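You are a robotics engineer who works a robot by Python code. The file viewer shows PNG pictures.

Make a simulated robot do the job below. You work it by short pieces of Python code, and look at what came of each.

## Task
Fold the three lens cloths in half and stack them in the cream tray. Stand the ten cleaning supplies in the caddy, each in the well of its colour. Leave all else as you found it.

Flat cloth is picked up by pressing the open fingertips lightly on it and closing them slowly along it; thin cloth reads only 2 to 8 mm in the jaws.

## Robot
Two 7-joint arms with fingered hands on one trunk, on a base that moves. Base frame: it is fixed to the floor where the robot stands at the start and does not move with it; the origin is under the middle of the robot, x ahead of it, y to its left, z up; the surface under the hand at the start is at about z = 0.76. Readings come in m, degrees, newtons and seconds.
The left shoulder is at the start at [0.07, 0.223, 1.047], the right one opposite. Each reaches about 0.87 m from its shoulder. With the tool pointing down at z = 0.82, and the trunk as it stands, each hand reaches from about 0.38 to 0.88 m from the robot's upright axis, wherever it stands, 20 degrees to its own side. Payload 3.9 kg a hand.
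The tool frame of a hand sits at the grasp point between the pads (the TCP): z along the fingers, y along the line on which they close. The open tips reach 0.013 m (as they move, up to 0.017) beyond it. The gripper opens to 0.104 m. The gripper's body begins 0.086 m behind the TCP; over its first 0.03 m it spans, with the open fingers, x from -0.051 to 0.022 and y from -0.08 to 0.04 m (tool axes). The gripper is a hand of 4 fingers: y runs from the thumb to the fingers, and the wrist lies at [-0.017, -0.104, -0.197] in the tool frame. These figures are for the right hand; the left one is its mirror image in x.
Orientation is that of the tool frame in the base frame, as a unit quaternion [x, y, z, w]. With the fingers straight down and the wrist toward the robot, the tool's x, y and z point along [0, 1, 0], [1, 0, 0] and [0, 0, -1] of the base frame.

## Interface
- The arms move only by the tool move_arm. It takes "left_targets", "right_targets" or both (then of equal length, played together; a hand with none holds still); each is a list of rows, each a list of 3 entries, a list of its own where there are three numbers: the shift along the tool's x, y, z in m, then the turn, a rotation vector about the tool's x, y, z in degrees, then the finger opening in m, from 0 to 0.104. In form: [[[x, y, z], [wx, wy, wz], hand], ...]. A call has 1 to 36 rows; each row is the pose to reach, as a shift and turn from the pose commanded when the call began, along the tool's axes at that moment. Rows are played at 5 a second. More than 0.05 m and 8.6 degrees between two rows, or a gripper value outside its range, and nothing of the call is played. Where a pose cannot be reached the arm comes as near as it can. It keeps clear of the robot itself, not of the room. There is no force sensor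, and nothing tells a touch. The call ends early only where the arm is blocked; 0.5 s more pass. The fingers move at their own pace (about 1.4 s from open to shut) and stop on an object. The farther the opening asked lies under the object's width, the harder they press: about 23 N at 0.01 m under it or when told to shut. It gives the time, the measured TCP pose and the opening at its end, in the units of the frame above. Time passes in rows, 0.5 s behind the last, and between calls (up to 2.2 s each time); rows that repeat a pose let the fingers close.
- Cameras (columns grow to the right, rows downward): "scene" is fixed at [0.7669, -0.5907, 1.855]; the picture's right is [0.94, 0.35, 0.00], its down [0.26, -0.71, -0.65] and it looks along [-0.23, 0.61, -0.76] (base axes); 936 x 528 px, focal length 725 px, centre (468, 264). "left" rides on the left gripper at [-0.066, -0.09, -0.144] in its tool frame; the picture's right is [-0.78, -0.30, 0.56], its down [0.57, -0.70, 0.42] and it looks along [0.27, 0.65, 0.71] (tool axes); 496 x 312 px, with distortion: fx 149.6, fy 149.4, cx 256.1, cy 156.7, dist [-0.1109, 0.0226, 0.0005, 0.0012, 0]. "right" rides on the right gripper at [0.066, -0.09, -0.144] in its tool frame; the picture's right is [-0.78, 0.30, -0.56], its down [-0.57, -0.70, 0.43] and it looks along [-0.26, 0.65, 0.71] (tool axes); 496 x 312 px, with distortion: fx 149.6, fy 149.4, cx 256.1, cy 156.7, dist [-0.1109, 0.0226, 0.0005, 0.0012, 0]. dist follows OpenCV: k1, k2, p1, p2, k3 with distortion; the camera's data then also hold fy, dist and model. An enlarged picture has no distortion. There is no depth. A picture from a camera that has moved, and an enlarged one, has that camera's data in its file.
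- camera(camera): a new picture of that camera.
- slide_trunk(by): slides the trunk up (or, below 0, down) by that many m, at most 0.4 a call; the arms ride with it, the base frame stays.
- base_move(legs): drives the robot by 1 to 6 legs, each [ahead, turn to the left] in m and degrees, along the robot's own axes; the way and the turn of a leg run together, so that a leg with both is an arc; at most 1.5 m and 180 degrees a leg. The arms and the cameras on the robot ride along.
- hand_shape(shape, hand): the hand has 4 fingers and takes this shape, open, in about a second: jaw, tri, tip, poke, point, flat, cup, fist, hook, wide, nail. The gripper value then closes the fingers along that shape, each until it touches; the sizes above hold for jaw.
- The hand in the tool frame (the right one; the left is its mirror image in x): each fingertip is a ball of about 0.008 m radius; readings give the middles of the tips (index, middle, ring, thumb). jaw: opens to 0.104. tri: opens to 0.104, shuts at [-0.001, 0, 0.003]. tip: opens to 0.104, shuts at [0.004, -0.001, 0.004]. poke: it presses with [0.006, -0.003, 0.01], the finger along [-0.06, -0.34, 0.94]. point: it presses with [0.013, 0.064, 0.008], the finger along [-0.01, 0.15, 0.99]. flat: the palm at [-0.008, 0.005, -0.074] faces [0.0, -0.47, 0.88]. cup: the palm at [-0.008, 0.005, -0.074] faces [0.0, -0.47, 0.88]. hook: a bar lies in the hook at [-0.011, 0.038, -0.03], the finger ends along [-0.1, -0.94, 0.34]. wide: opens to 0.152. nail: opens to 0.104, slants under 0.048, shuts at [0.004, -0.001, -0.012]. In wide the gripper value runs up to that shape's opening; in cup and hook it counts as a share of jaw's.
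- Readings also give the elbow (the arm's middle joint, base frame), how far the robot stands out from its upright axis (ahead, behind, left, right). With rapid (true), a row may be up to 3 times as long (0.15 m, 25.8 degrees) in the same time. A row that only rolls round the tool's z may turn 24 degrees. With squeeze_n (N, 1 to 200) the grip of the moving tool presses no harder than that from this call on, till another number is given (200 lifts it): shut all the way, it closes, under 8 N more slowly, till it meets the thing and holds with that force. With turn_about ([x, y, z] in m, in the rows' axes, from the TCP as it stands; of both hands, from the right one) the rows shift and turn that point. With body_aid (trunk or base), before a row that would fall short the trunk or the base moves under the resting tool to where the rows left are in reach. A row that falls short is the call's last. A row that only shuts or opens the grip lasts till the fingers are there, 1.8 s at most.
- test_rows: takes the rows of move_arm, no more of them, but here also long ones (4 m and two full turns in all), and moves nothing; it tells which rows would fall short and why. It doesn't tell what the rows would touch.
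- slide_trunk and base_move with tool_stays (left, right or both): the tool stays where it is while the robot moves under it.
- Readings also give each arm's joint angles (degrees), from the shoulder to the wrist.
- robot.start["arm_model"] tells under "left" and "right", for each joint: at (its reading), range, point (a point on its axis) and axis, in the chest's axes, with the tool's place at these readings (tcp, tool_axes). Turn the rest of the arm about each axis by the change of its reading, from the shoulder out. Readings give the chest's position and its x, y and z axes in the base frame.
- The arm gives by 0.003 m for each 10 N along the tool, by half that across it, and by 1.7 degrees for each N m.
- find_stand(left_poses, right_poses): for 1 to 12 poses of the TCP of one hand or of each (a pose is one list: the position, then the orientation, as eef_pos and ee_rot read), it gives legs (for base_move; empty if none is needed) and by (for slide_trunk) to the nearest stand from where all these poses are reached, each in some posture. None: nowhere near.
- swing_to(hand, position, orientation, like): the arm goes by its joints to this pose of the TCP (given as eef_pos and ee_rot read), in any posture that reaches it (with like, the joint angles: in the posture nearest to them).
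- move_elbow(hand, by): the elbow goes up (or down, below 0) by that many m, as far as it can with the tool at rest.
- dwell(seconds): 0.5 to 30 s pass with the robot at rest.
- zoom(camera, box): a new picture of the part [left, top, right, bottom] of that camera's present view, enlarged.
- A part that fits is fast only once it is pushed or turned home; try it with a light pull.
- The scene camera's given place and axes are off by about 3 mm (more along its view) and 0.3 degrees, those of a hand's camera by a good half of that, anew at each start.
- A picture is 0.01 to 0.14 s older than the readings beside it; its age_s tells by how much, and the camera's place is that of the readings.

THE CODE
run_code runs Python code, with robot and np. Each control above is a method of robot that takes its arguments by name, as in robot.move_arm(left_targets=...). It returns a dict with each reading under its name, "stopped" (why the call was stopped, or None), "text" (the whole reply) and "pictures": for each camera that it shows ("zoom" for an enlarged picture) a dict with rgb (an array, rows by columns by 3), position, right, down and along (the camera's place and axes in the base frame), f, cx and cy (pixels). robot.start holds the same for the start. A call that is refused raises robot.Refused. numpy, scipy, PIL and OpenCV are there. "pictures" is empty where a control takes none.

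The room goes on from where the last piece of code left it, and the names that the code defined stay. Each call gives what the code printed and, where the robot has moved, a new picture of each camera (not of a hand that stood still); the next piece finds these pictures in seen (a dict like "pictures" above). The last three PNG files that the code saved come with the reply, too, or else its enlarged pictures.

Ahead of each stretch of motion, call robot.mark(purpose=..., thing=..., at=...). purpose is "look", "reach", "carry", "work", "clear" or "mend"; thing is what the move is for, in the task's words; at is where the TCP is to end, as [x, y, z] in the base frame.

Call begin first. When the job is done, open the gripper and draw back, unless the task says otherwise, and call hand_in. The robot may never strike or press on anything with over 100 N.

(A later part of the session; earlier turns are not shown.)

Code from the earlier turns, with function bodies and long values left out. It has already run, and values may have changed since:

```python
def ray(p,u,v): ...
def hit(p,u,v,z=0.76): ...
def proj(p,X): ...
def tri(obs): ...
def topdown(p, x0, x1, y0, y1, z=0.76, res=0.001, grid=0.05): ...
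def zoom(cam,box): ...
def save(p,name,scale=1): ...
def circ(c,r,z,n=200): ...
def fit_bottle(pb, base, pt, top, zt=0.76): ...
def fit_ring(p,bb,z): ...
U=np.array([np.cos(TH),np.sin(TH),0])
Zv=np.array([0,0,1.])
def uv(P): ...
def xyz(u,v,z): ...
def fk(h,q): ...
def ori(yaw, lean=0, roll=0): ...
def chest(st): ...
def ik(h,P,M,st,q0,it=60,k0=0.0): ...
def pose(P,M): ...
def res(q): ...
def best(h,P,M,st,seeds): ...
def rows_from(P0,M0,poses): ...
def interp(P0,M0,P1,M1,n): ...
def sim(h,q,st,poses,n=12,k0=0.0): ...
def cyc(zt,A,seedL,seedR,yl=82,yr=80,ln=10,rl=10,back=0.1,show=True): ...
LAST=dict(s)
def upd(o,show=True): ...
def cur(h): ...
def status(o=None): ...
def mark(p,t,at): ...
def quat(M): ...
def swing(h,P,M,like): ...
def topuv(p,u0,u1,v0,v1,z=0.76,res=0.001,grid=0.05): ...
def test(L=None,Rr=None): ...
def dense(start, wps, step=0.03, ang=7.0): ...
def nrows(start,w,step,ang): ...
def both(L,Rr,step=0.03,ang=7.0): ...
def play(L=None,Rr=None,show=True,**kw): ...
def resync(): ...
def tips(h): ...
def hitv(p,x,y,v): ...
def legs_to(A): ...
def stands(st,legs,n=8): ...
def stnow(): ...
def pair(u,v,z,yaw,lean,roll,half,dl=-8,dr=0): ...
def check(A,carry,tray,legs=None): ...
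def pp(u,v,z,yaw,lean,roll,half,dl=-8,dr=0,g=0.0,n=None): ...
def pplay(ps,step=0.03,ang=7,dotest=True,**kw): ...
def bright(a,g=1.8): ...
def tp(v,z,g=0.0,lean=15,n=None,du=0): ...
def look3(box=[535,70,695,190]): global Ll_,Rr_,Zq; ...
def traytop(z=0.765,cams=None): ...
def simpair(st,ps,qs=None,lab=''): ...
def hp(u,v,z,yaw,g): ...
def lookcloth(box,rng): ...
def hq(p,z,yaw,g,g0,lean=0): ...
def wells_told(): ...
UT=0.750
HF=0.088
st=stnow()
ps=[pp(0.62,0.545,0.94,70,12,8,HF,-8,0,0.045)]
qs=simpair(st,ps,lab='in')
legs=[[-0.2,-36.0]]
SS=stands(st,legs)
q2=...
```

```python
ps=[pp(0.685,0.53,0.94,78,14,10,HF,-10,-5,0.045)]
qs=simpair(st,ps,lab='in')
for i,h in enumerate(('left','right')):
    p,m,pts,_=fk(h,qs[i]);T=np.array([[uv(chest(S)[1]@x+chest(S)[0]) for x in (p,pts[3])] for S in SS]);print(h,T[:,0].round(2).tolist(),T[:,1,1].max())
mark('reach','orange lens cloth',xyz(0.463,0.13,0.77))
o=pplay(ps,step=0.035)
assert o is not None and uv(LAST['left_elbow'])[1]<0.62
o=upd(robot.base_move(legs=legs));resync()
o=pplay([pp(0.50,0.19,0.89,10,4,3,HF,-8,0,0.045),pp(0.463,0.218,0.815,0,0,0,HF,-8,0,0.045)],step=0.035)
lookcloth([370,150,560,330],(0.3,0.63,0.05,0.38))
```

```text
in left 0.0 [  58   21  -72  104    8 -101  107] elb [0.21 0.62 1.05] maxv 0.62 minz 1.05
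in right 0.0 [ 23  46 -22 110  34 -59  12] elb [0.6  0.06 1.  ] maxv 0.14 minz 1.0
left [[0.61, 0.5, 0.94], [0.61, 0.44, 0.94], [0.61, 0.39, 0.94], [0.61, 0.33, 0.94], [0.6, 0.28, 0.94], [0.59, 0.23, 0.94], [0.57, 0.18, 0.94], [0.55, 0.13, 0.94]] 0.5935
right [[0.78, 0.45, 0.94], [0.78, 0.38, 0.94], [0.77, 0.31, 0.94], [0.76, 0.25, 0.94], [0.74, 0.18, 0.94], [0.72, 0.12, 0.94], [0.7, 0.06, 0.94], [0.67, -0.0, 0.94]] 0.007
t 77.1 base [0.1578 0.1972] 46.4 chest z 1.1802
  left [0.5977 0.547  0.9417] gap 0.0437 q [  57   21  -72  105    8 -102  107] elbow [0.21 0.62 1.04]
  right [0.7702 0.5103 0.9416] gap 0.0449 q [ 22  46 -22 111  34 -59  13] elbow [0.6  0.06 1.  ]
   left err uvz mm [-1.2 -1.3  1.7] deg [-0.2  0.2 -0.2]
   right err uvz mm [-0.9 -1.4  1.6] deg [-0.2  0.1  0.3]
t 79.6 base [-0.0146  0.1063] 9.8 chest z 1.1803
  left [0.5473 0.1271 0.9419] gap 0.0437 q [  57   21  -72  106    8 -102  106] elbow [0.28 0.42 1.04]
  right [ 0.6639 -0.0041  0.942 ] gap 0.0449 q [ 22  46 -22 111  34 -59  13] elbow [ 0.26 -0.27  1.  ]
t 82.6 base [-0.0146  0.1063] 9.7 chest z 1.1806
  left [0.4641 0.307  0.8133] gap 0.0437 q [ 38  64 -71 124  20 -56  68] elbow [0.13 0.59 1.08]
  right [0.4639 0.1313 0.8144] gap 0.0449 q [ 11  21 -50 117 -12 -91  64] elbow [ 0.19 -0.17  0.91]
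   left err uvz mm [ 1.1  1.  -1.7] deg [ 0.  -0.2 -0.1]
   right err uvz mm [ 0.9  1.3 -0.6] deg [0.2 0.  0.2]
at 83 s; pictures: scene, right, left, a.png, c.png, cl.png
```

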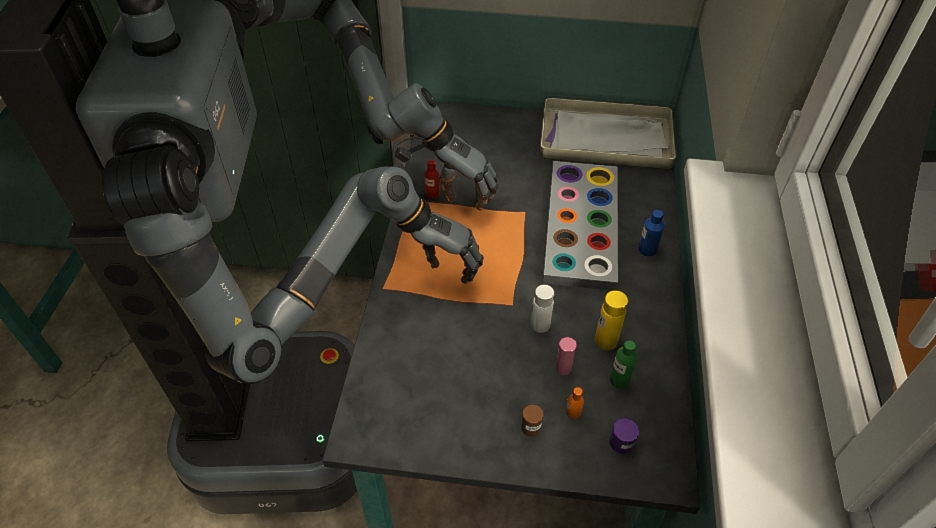

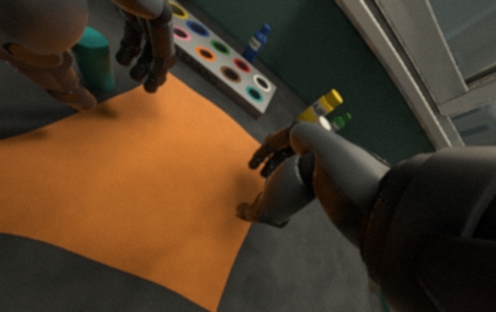

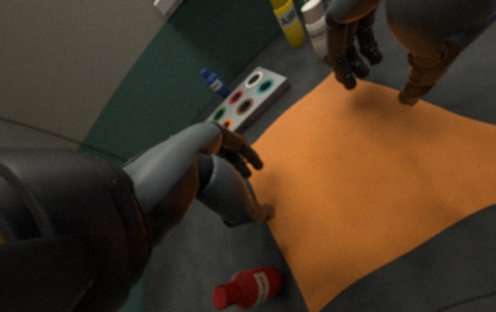

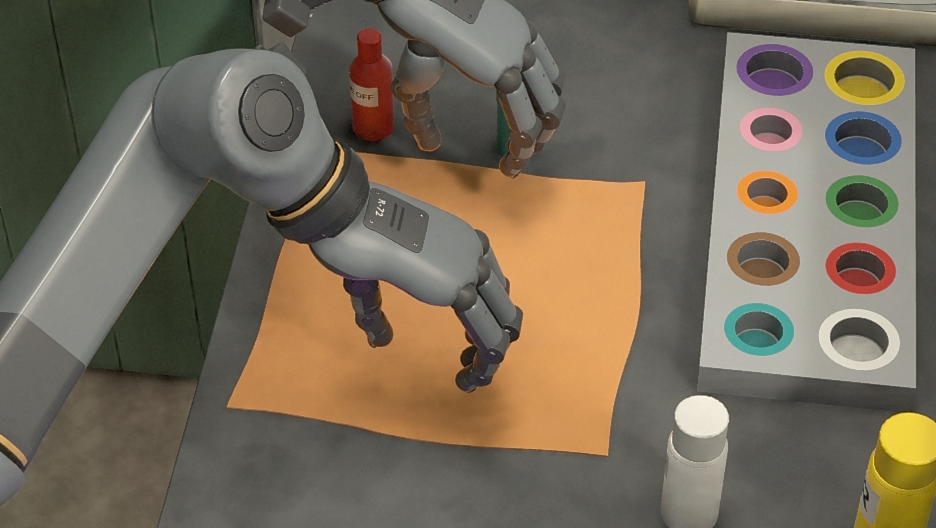

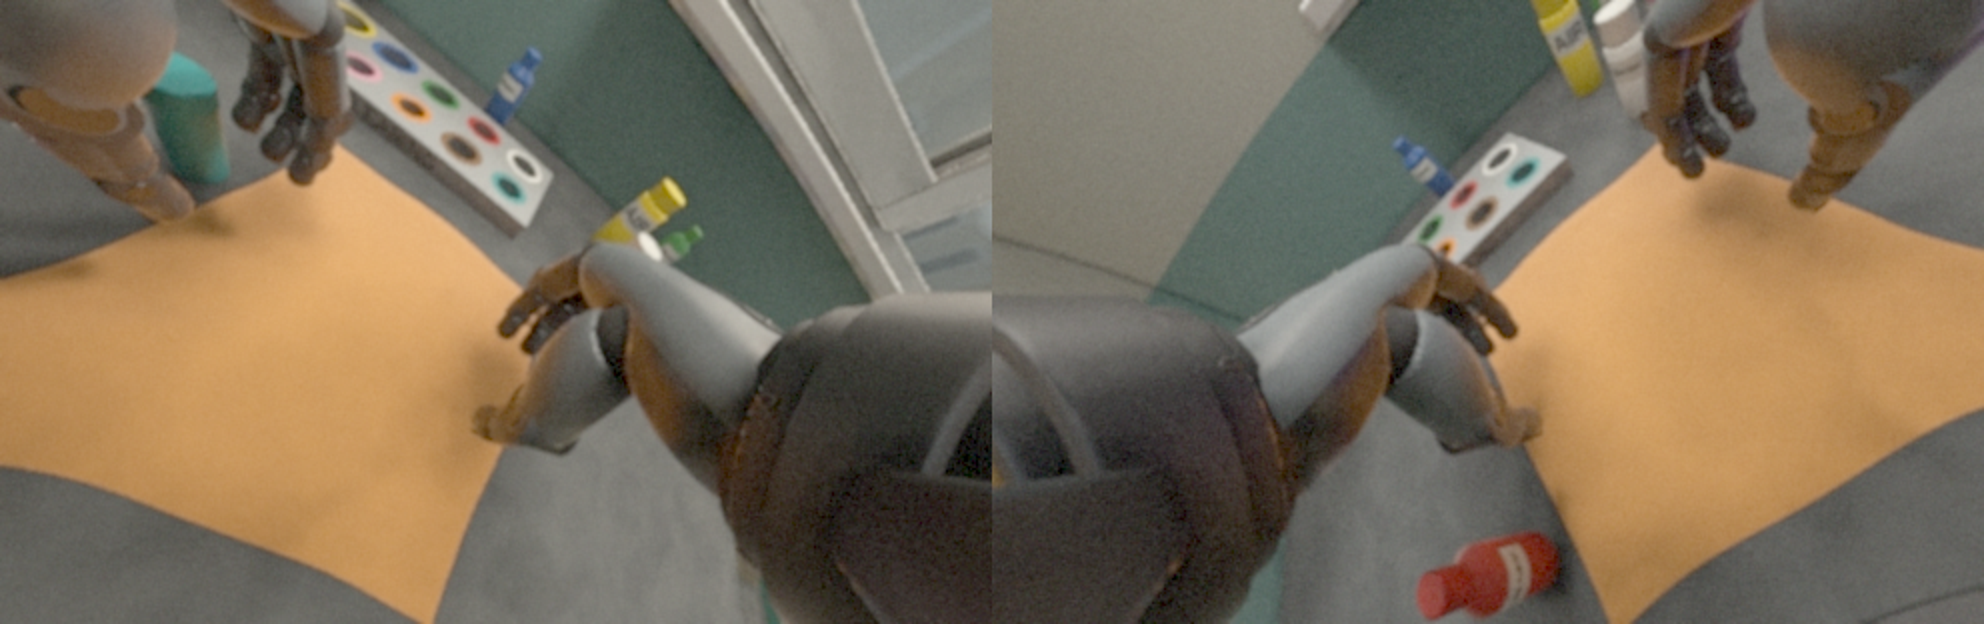

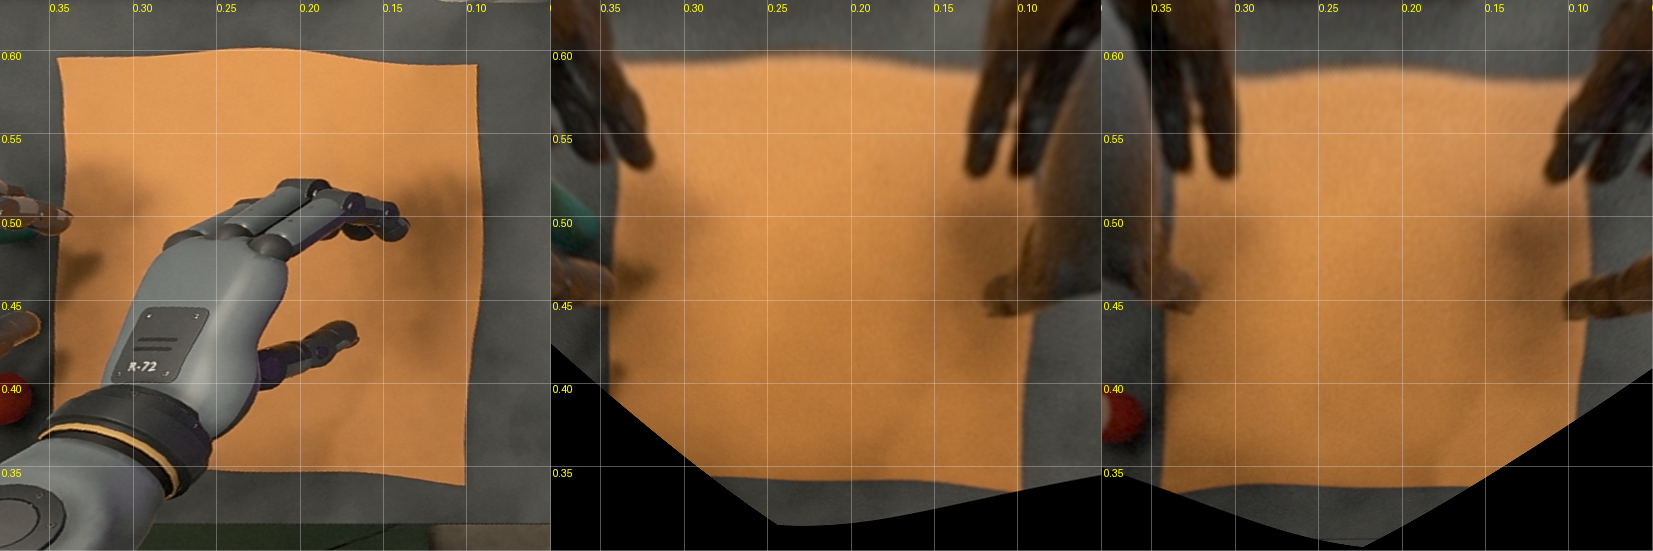

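```python
pl=(0.4625,0.298);pr=(0.4645,0.128);G0=0.046;zl_,zr_=0.7685,0.7705
L=[hp(*pl,z,-10,G0) for z in (0.80,0.785,0.776,zl_)];Rr=[hp(*pr,z,0,G0) for z in (0.80,0.785,0.776,zr_)]
o=play(L,Rr)
for h in ('left','right'): print(LAST[h+'_fingertips'],uv(tips(h)).tolist())
mark('work','orange lens cloth',xyz(0.48,0.128,0.772))
gs=[0.041,0.036,0.031,0.026]
o=play([hq(pl,zl_,-10,g,G0) for g in gs],[hq(pr,zr_,0,g,G0) for g in gs])
for h in ('left','right'): print(LAST[h+'_fingertips'],uv(tips(h)).tolist())
lookcloth([370,150,560,330],(0.3,0.63,0.05,0.38))
```

```text
t 83.8 base [-0.0146  0.1063] 9.7 chest z 1.1803
  left [0.4635 0.2981 0.7704] gap 0.0445 q [ 36  60 -74 118  15 -51  68] elbow [0.14 0.58 1.06]
  right [0.465  0.1289 0.7728] gap 0.0464 q [  9  22 -51 112 -13 -84  66] elbow [ 0.17 -0.17  0.91]
   left err uvz mm [1.  0.1 1.9] deg [ 0.  -0.3 -0.1]
   right err uvz mm [0.5 0.9 2.3] deg [-0.   0.2  0.2]
[[-0.0093, 0.0291, 0.0038], [0.012, 0.0303, 0.0036], [0.032, 0.0302, 0.0009], [0.0011, -0.0317, 0.0028]] [[0.4905, 0.284, 0.7666], [0.4954, 0.3047, 0.7667], [0.4987, 0.3245, 0.7693], [0.4324, 0.3046, 0.7676]]
[[0.0101, 0.0297, 0.0037], [-0.0103, 0.0303, 0.0036], [-0.032, 0.0307, -0.0002], [0.0002, -0.0318, 0.0032]] [[0.4947, 0.1389, 0.7691], [0.4953, 0.1185, 0.7692], [0.4956, 0.0968, 0.7729], [0.4332, 0.1292, 0.7696]]
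t 85.1 base [-0.0146  0.1063] 9.7 chest z 1.1801
  left [0.473  0.2968 0.7692] gap 0.023 q [ 37  58 -74 116  16 -51  68] elbow [0.14 0.58 1.06]
  right [0.4747 0.1287 0.771 ] gap 0.0179 q [ 10  22 -50 110 -13 -83  66] elbow [ 0.18 -0.17  0.91]
   left err uvz mm [0.7 0.5 0.7] deg [-0.2 -0.3 -0.2]
   right err uvz mm [0.2 0.7 0.5] deg [-0.2 -0.   0.2]
[[-0.0076, 0.0174, 0.0032], [0.011, 0.0192, 0.0031], [0.0312, 0.0198, 0.0], [-0.0014, -0.0147, 0.0015]] [[0.4889, 0.2863, 0.7661], [0.4938, 0.3043, 0.7661], [0.4978, 0.3242, 0.7691], [0.4583, 0.2979, 0.7677]]
[[0.0088, 0.0112, 0.0019], [-0.0119, 0.0148, 0.0024], [-0.0305, 0.0143, 0.0005], [0.0013, -0.0041, -0.0005]] [[0.486, 0.1375, 0.7691], [0.4895, 0.1168, 0.7686], [0.4889, 0.0982, 0.7705], [0.4706, 0.13, 0.7715]]
at 86 s; pictures: scene, right, left, a.png, c.png, cl.png
```

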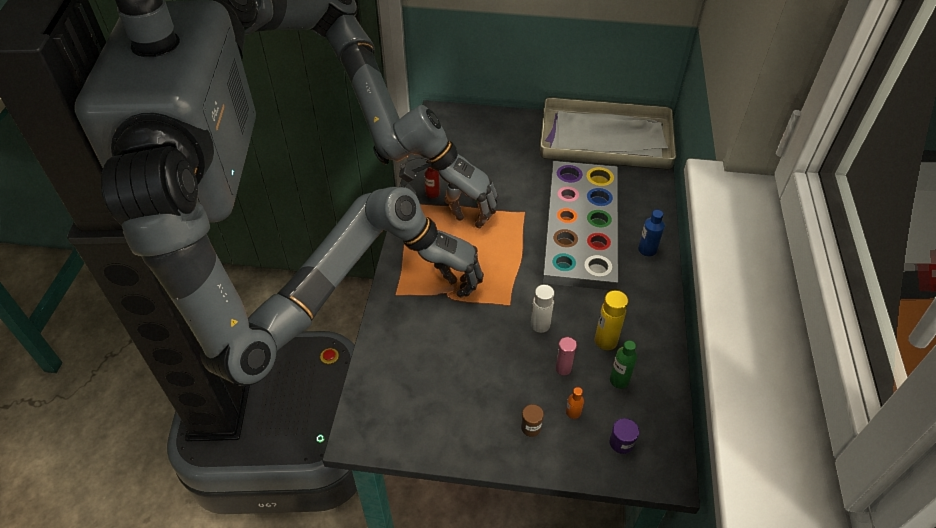

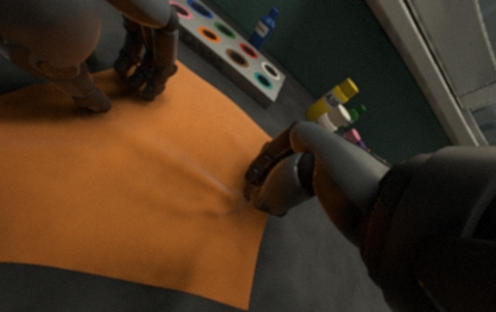

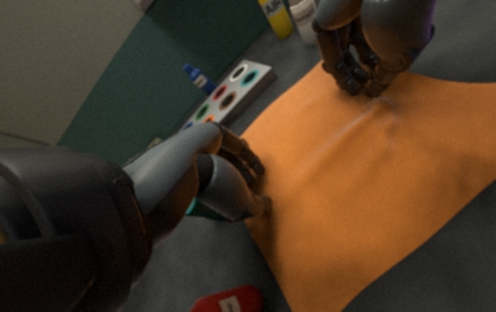

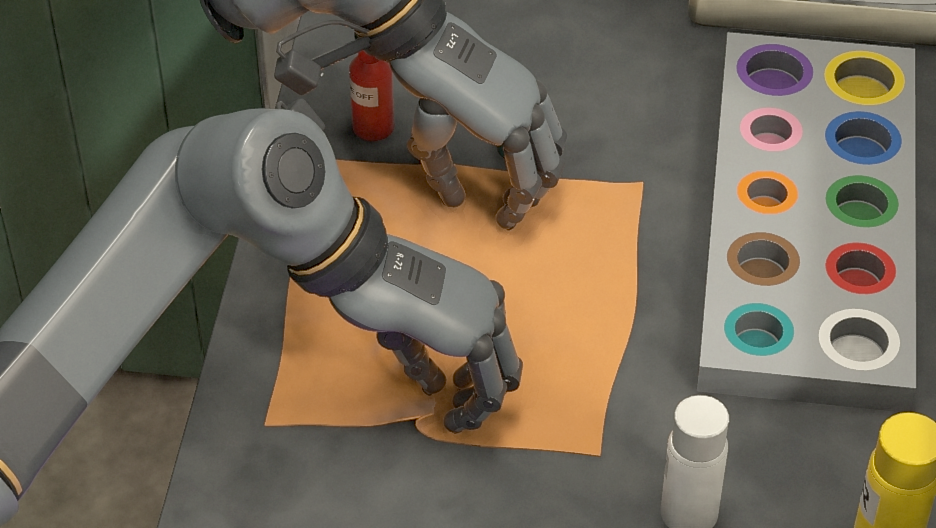

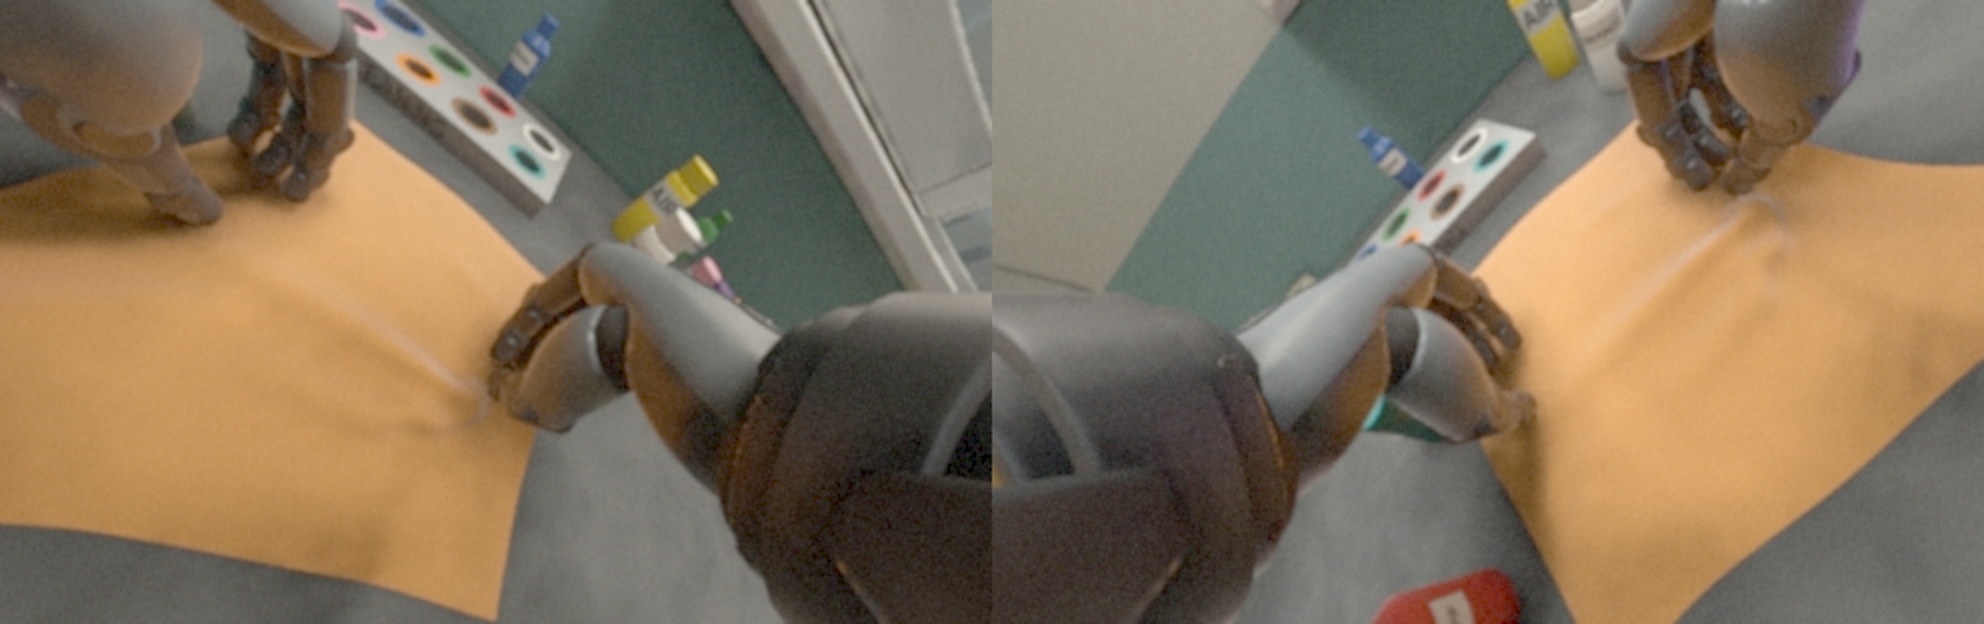

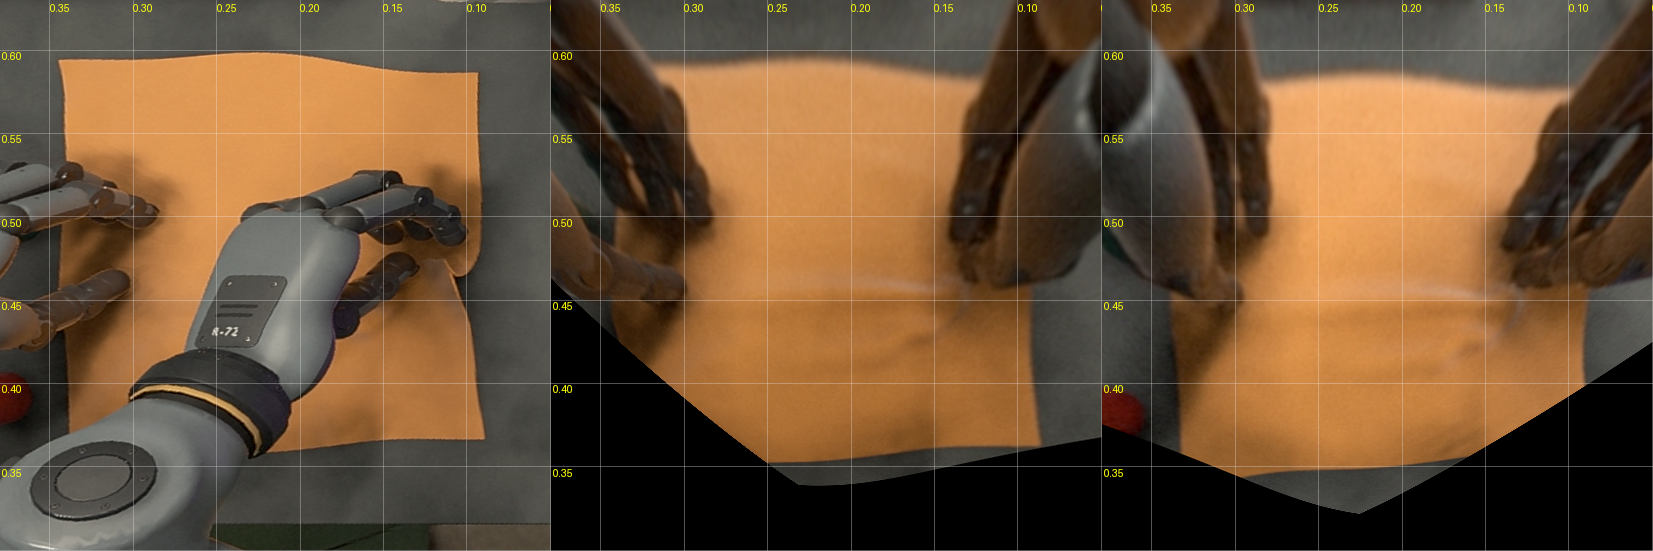

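```python
Za=zoom('scene',[420,255,500,315]);zl2=zoom('left',[290,50,450,170]);zr2=zoom('right',[40,50,290,240])
save(bright(Za['rgb'],1.4),'a.png');save(bright(np.hstack([zr2['rgb'],zl2['rgb']]),1.4),'c.png',1.8)
```

```text
at 86 s; pictures: a.png, c.png
```

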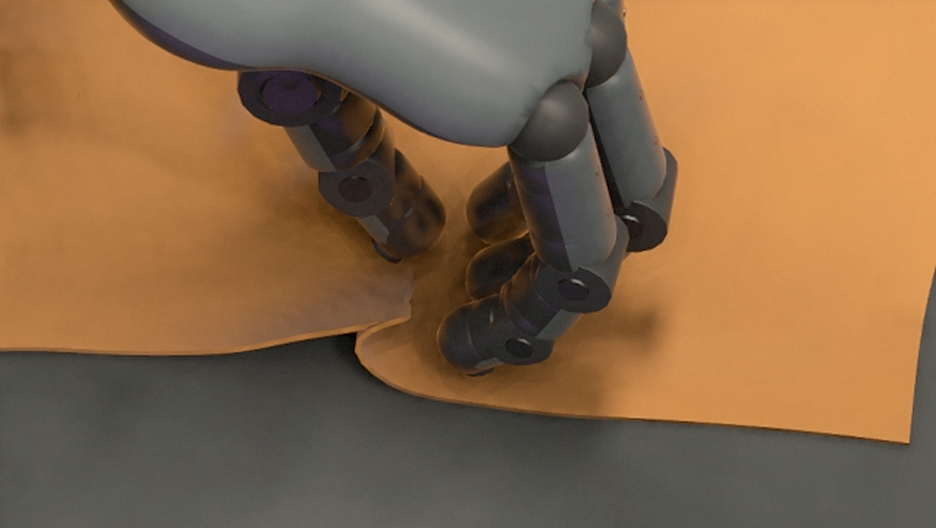

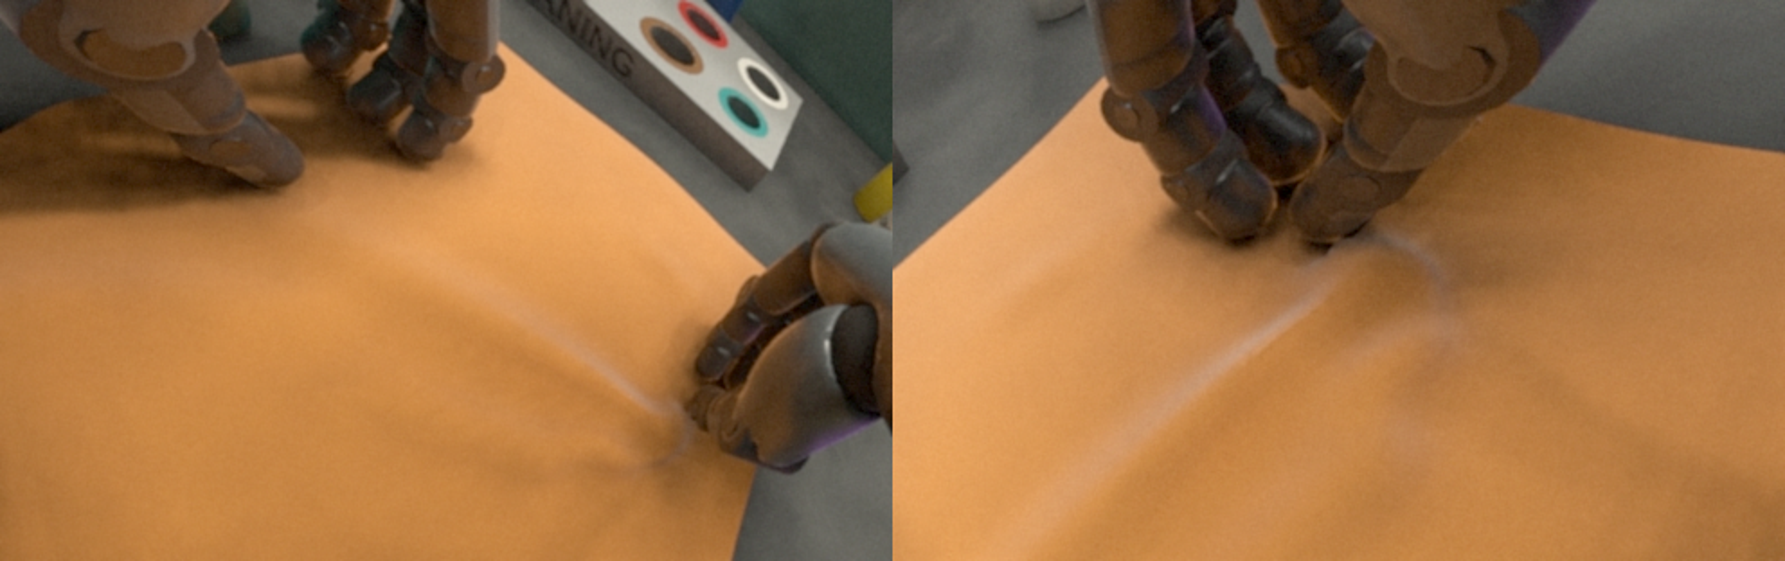

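```python
mark('mend','orange lens cloth',xyz(0.461,0.128,0.772))
pl=(0.4635,0.297);pr=(0.461,0.128)
L=[hp(0.472,0.296,0.784,-10,0.026),hp(*pl,0.792,-10,0.066),hp(*pl,0.792,-10,0.066)]+[hp(*pl,0.792,-10,0.066)]*2
Rr=[hp(0.4745,0.128,0.79,0,0.026),hp(*pr,0.797,0,0.06),hp(*pr,0.79,0,0.06),hp(*pr,0.779,0,0.06),hp(*pr,0.7705,0,0.06)]
gs=[0.054,0.048,0.042,0.036]
o=play(L+[L[-1]]*len(gs),Rr+[hp(*pr,0.7705,0,g) for g in gs])
for h in ('left','right'): print(LAST[h+'_fingertips'],uv(tips(h)).tolist())
lookcloth([370,150,560,330],(0.3,0.63,0.05,0.38))
```

```text
t 88.9 base [-0.0146  0.1063] 9.7 chest z 1.1804
  left [0.4641 0.2977 0.7907] gap 0.0659 q [ 37  61 -73 121  18 -53  68] elbow [0.14 0.59 1.07]
  right [0.4624 0.1295 0.7732] gap 0.0351 q [  8  22 -52 112 -14 -84  67] elbow [ 0.17 -0.17  0.91]
   left err uvz mm [ 0.6  0.7 -1.3] deg [ 0.  -0.3 -0.2]
   right err uvz mm [1.4 1.5 2.7] deg [-0.1  0.2  0.2]
[[-0.0112, 0.0408, 0.0038], [0.0114, 0.0409, 0.0044], [0.0323, 0.0411, 0.0013], [0.0, -0.0417, 0.0031]] [[0.5024, 0.2797, 0.787], [0.5063, 0.3019, 0.7862], [0.5101, 0.3225, 0.7892], [0.423, 0.3048, 0.7876]]
[[0.0098, 0.0252, 0.0034], [-0.0116, 0.025, 0.0035], [-0.0319, 0.0254, 0.0002], [0.0001, -0.0258, 0.0031]] [[0.4876, 0.1392, 0.7699], [0.4873, 0.1178, 0.7697], [0.4877, 0.0975, 0.7729], [0.4366, 0.1297, 0.7701]]
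at 89 s; pictures: scene, right, left, a.png, c.png, cl.png
```

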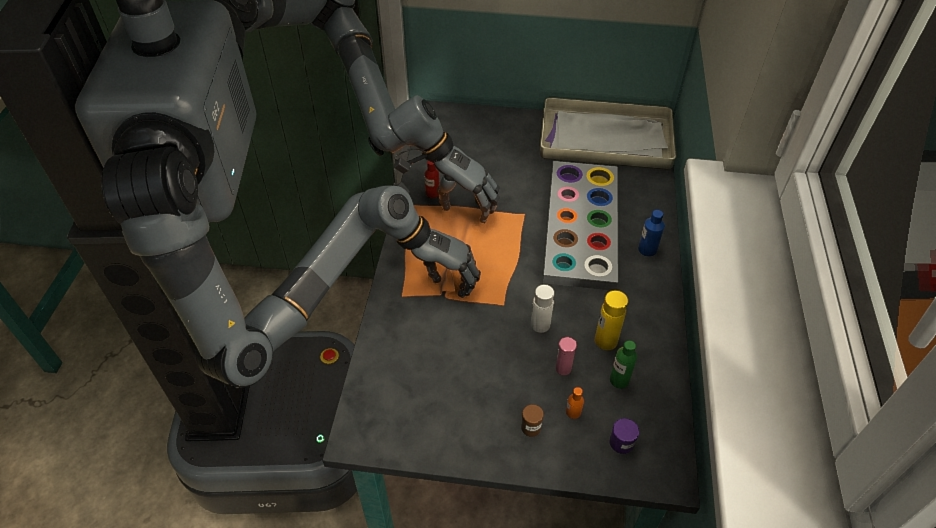

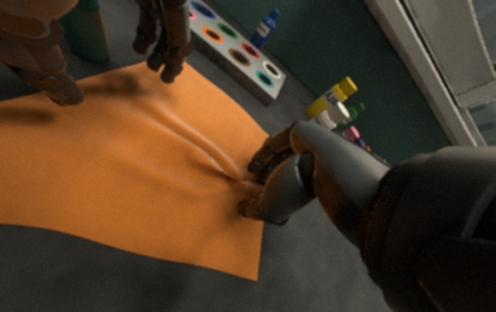

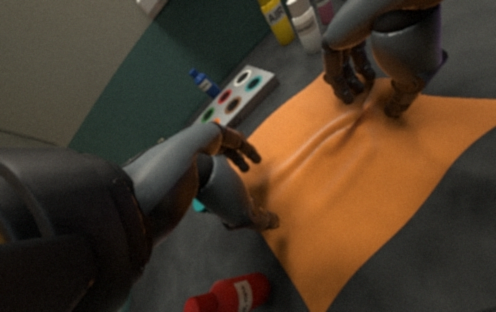

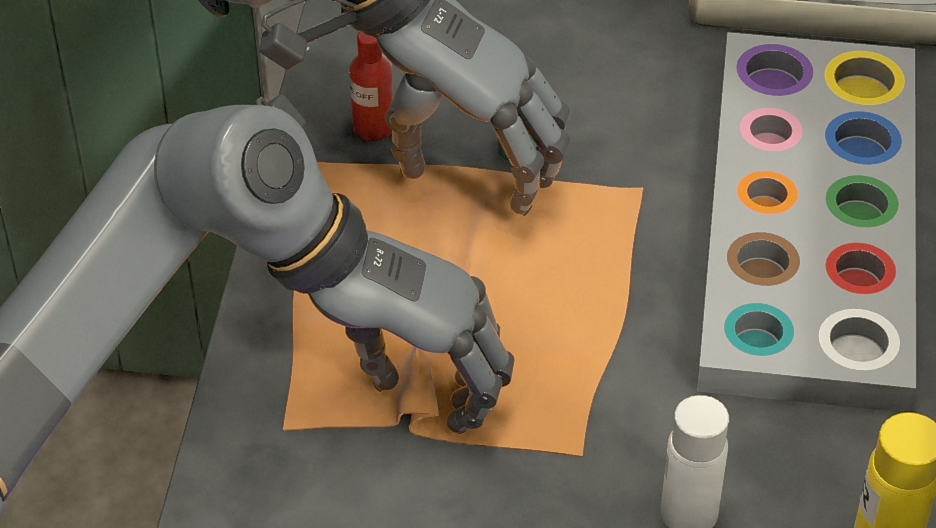

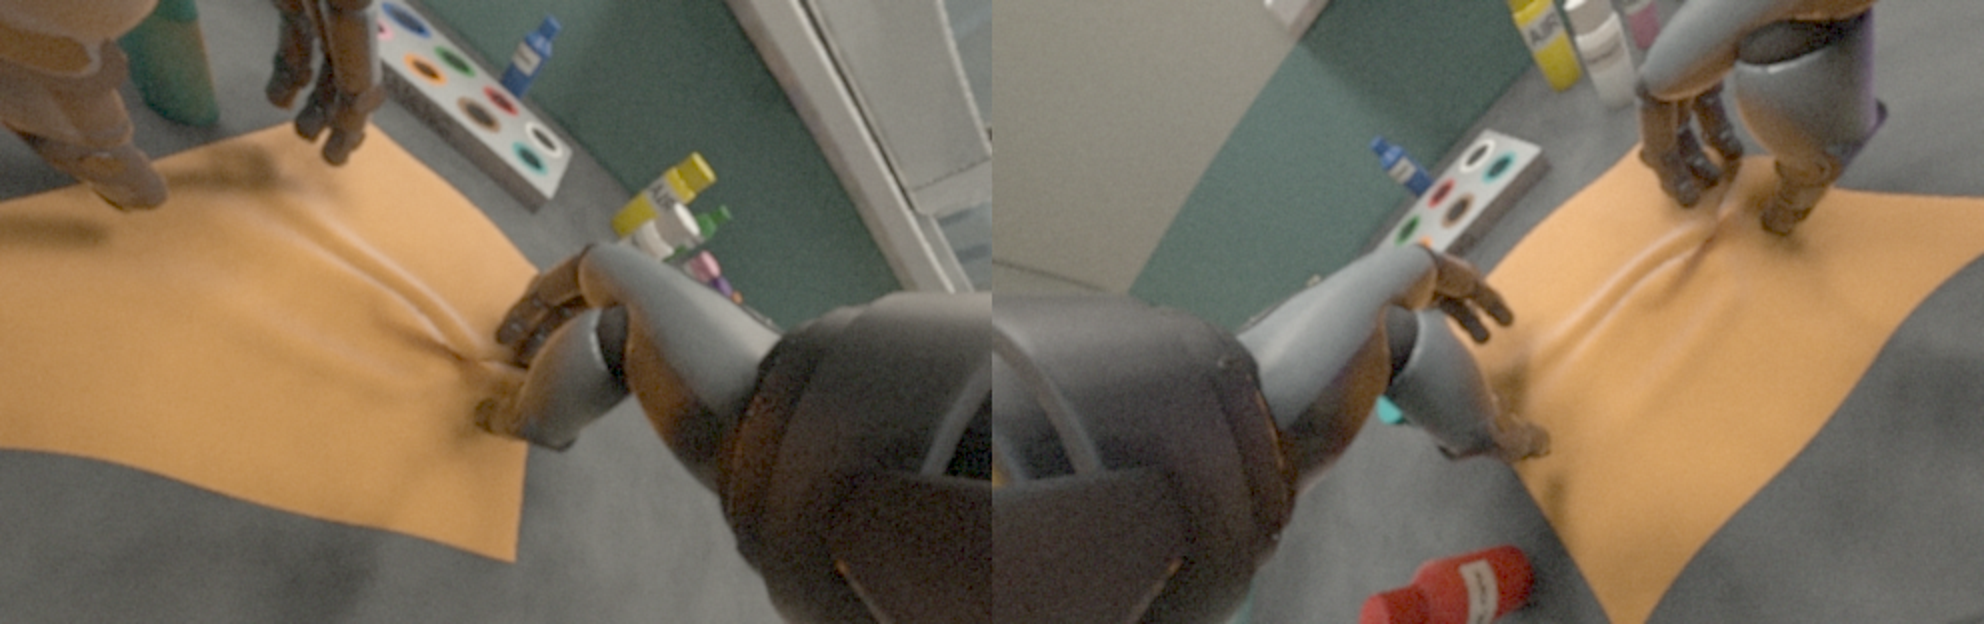

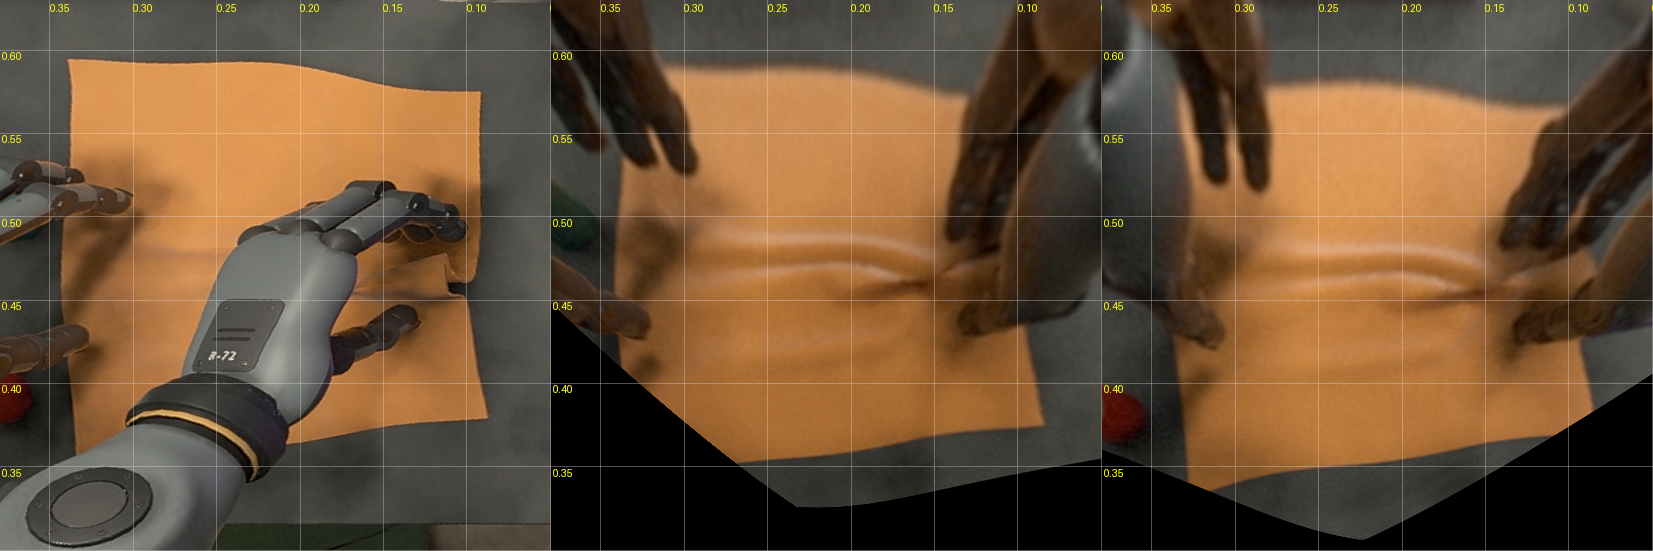

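```python
mark('work','orange lens cloth',xyz(0.463,0.295,0.77))
pl=(0.4625,0.294);zl_=0.7695
gs=[0.06,0.054,0.048,0.042]
o=play([hp(*pl,0.78,-10,0.066),hp(*pl,zl_,-10,0.066)]+[hp(*pl,zl_,-10,g) for g in gs],None)
for h in ('left','right'): print(LAST[h+'_fingertips'],uv(tips(h)).tolist())
lookcloth([370,150,560,330],(0.3,0.63,0.05,0.38))
```

```text
t 92.2 base [-0.0146  0.1063] 9.7 chest z 1.1804
  left [0.4633 0.294  0.7698] gap 0.0335 q [ 35  59 -74 118  15 -52  68] elbow [0.14 0.58 1.05]
  right [0.461  0.1298 0.773 ] gap 0.0331 q [  8  22 -52 112 -13 -84  67] elbow [ 0.17 -0.17  0.91]
   left err uvz mm [ 0.8 -0.   0.3] deg [-0.3 -0.3 -0.2]
[[-0.0093, 0.0235, 0.0034], [0.011, 0.026, 0.0024], [0.0311, 0.0222, 0.0005], [0.0001, -0.0194, 0.0022]] [[0.4849, 0.2808, 0.7666], [0.4908, 0.3004, 0.7675], [0.4905, 0.3208, 0.7692], [0.4442, 0.2973, 0.7675]]
[[0.0098, 0.0237, 0.0037], [-0.0105, 0.023, 0.0036], [-0.0312, 0.0179, 0.0005], [0.0001, -0.0258, 0.0031]] [[0.4847, 0.1395, 0.7693], [0.484, 0.1192, 0.7693], [0.4788, 0.0985, 0.7723], [0.4352, 0.13, 0.77]]
at 92 s; pictures: scene, left, a.png, c.png, cl.png
```

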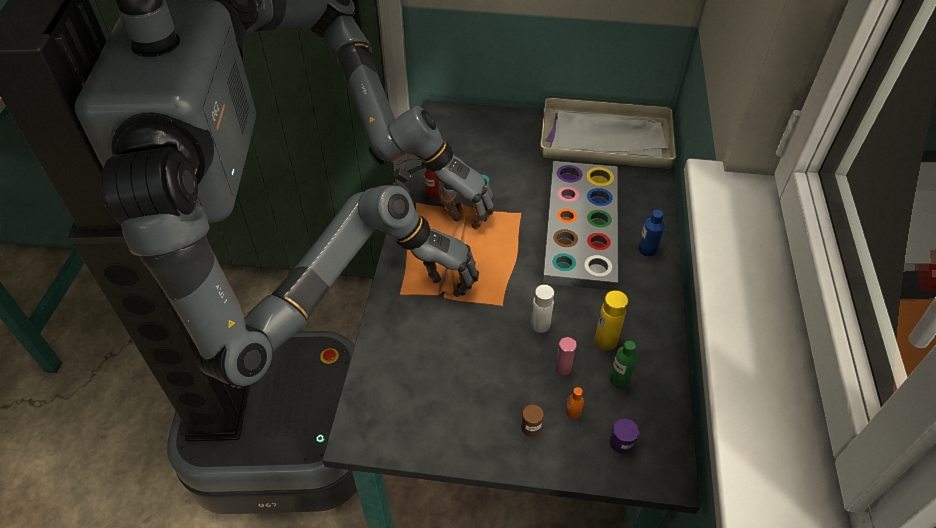

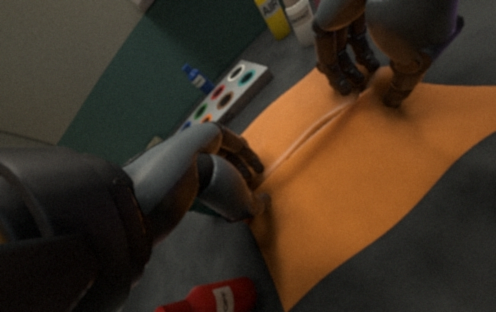

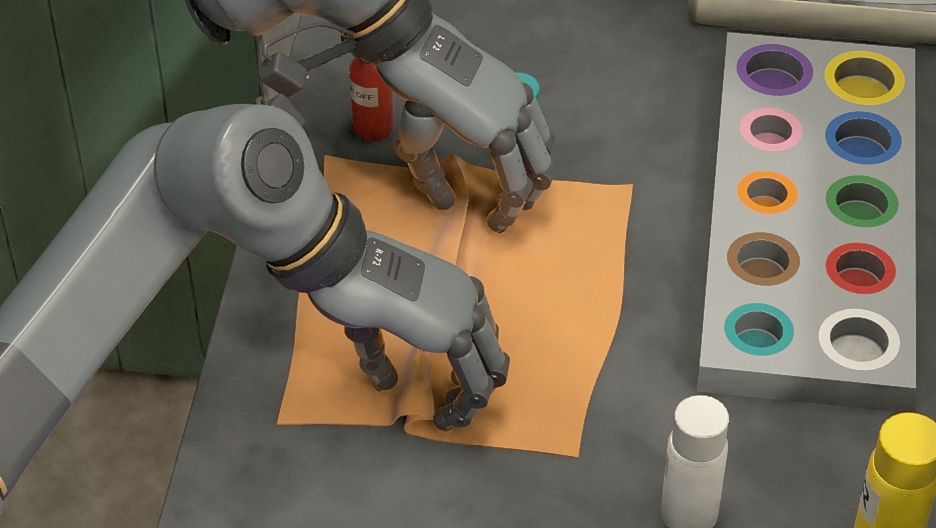

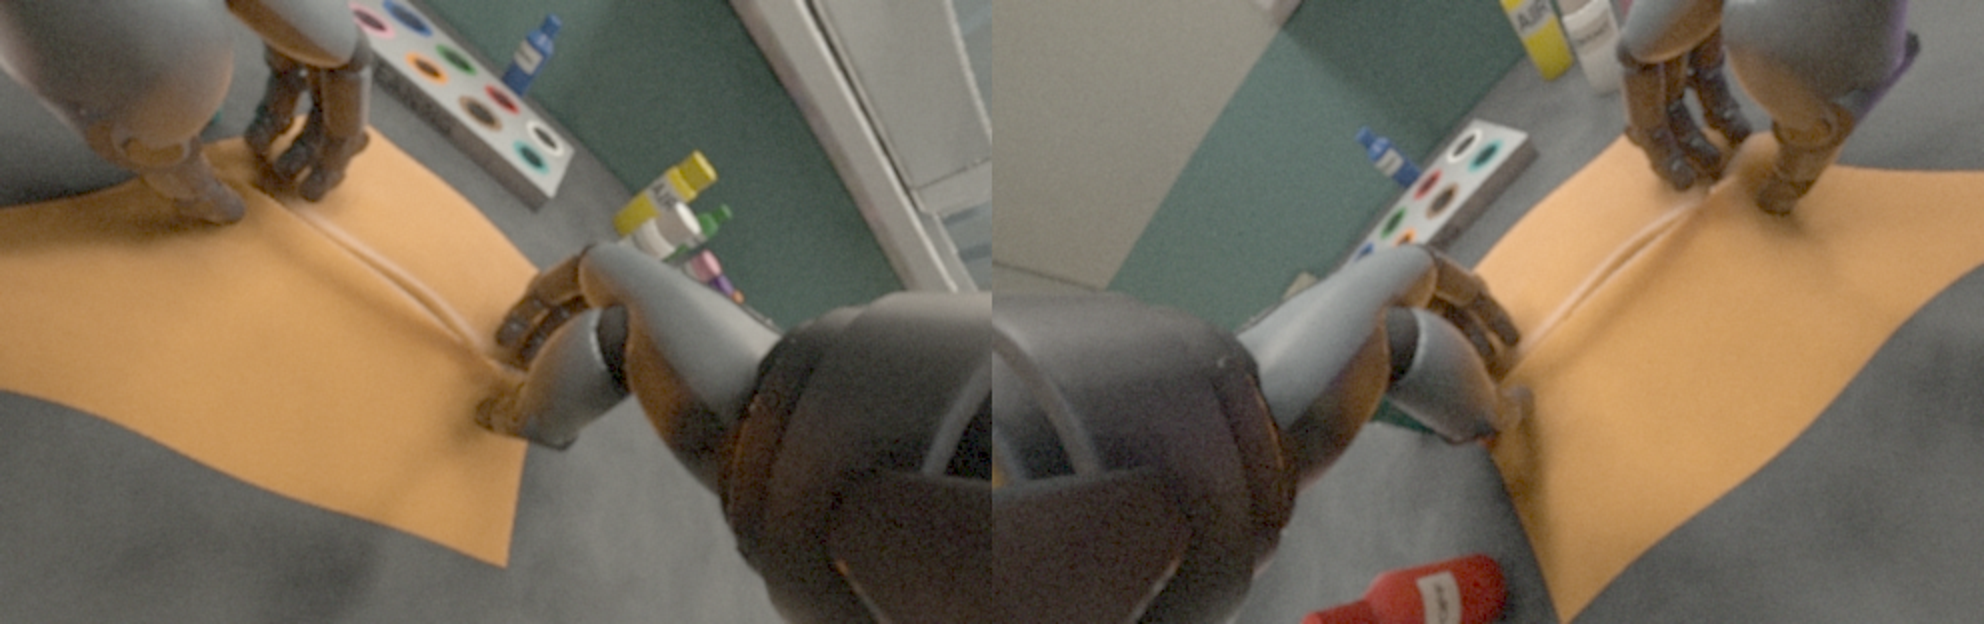

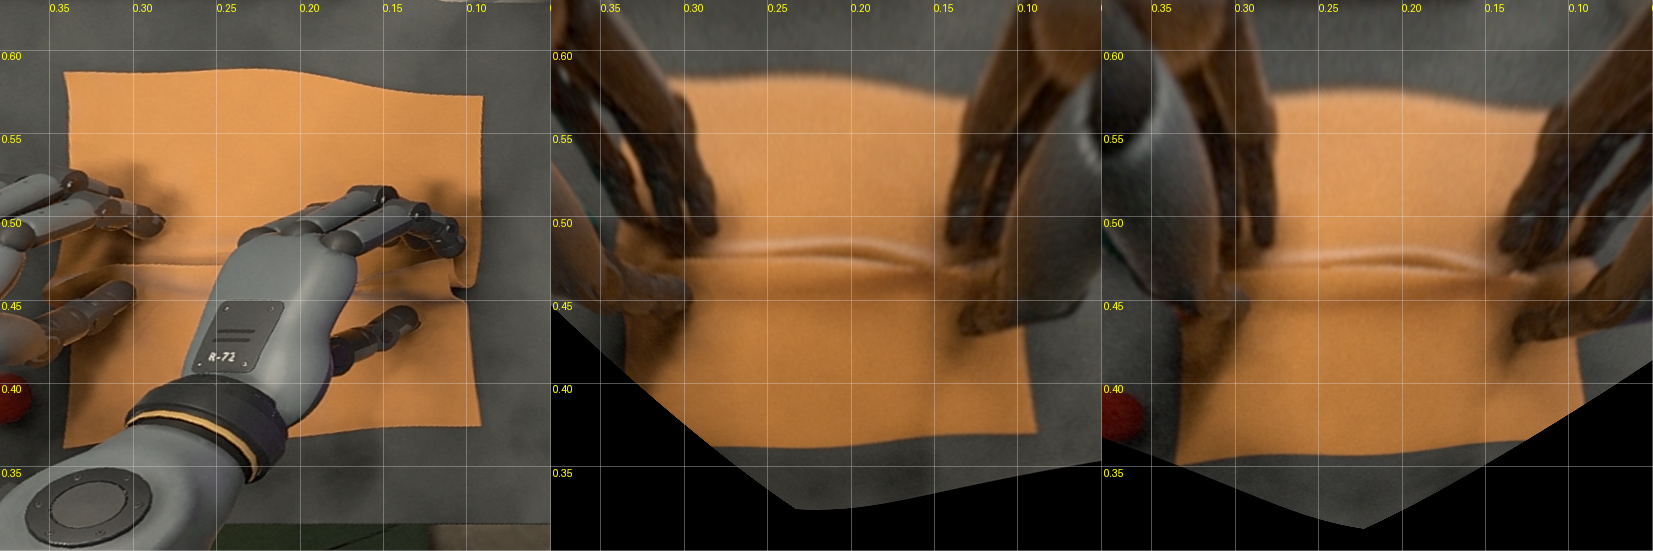

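```python
yl=ori(-10)[:,1]
gl=[0.035,0.028,0.021,0.014,0.007,0.0];gr=[0.030,0.024,0.018,0.012,0.006,0.0]
L=[(xyz(*pl,zl_-0.0003)+yl*0.006*min(1,(i+1)/4),ori(-10),g) for i,g in enumerate(gl)]
Rr=[(xyz(0.459,0.128,0.771),ori(0,-1.5),g) for g in gr]
L+=[(L[-1][0]+Zv*d,ori(-10),0.0) for d in (0.008,0.02,0.035)];Rr+=[(Rr[-1][0]+Zv*d+U*d*0.2,ori(0),0.0) for d in (0.007,0.019,0.034)]
o=play(L,Rr)
for h in ('left','right'): print(LAST[h+'_fingertips'],uv(tips(h)).tolist())
lookcloth([370,150,560,330],(0.3,0.63,0.05,0.38))
```

```text
t 94.6 base [-0.0146  0.1063] 9.7 chest z 1.1799
  left [0.4693 0.2933 0.803 ] gap 0.0051 q [ 39  61 -73 122  20 -55  68] elbow [0.14 0.59 1.07]
  right [0.4661 0.1293 0.8047] gap 0.0055 q [ 10  21 -50 116 -12 -89  64] elbow [ 0.18 -0.17  0.91]
   left err uvz mm [ 0.9  0.3 -1.2] deg [-0.2 -0.3 -0.2]
   right err uvz mm [ 0.3  1.3 -0.3] deg [-0.1 -0.1 -0. ]
[[-0.0081, 0.0093, 0.0031], [0.011, 0.0081, 0.002], [0.0299, 0.0073, 0.0005], [0.0001, 0.0047, -0.0028]] [[0.4771, 0.2837, 0.8], [0.4792, 0.3028, 0.801], [0.4816, 0.3215, 0.8023], [0.474, 0.2926, 0.8058]]
[[0.0086, 0.0118, 0.004], [-0.011, 0.0101, 0.0039], [-0.0303, 0.0066, 0.0007], [0.0007, -0.0019, -0.0009]] [[0.4779, 0.1379, 0.8007], [0.4762, 0.1183, 0.8008], [0.4728, 0.099, 0.8041], [0.4642, 0.13, 0.8056]]
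at 95 s; pictures: scene, right, left, a.png, c.png, cl.png
```

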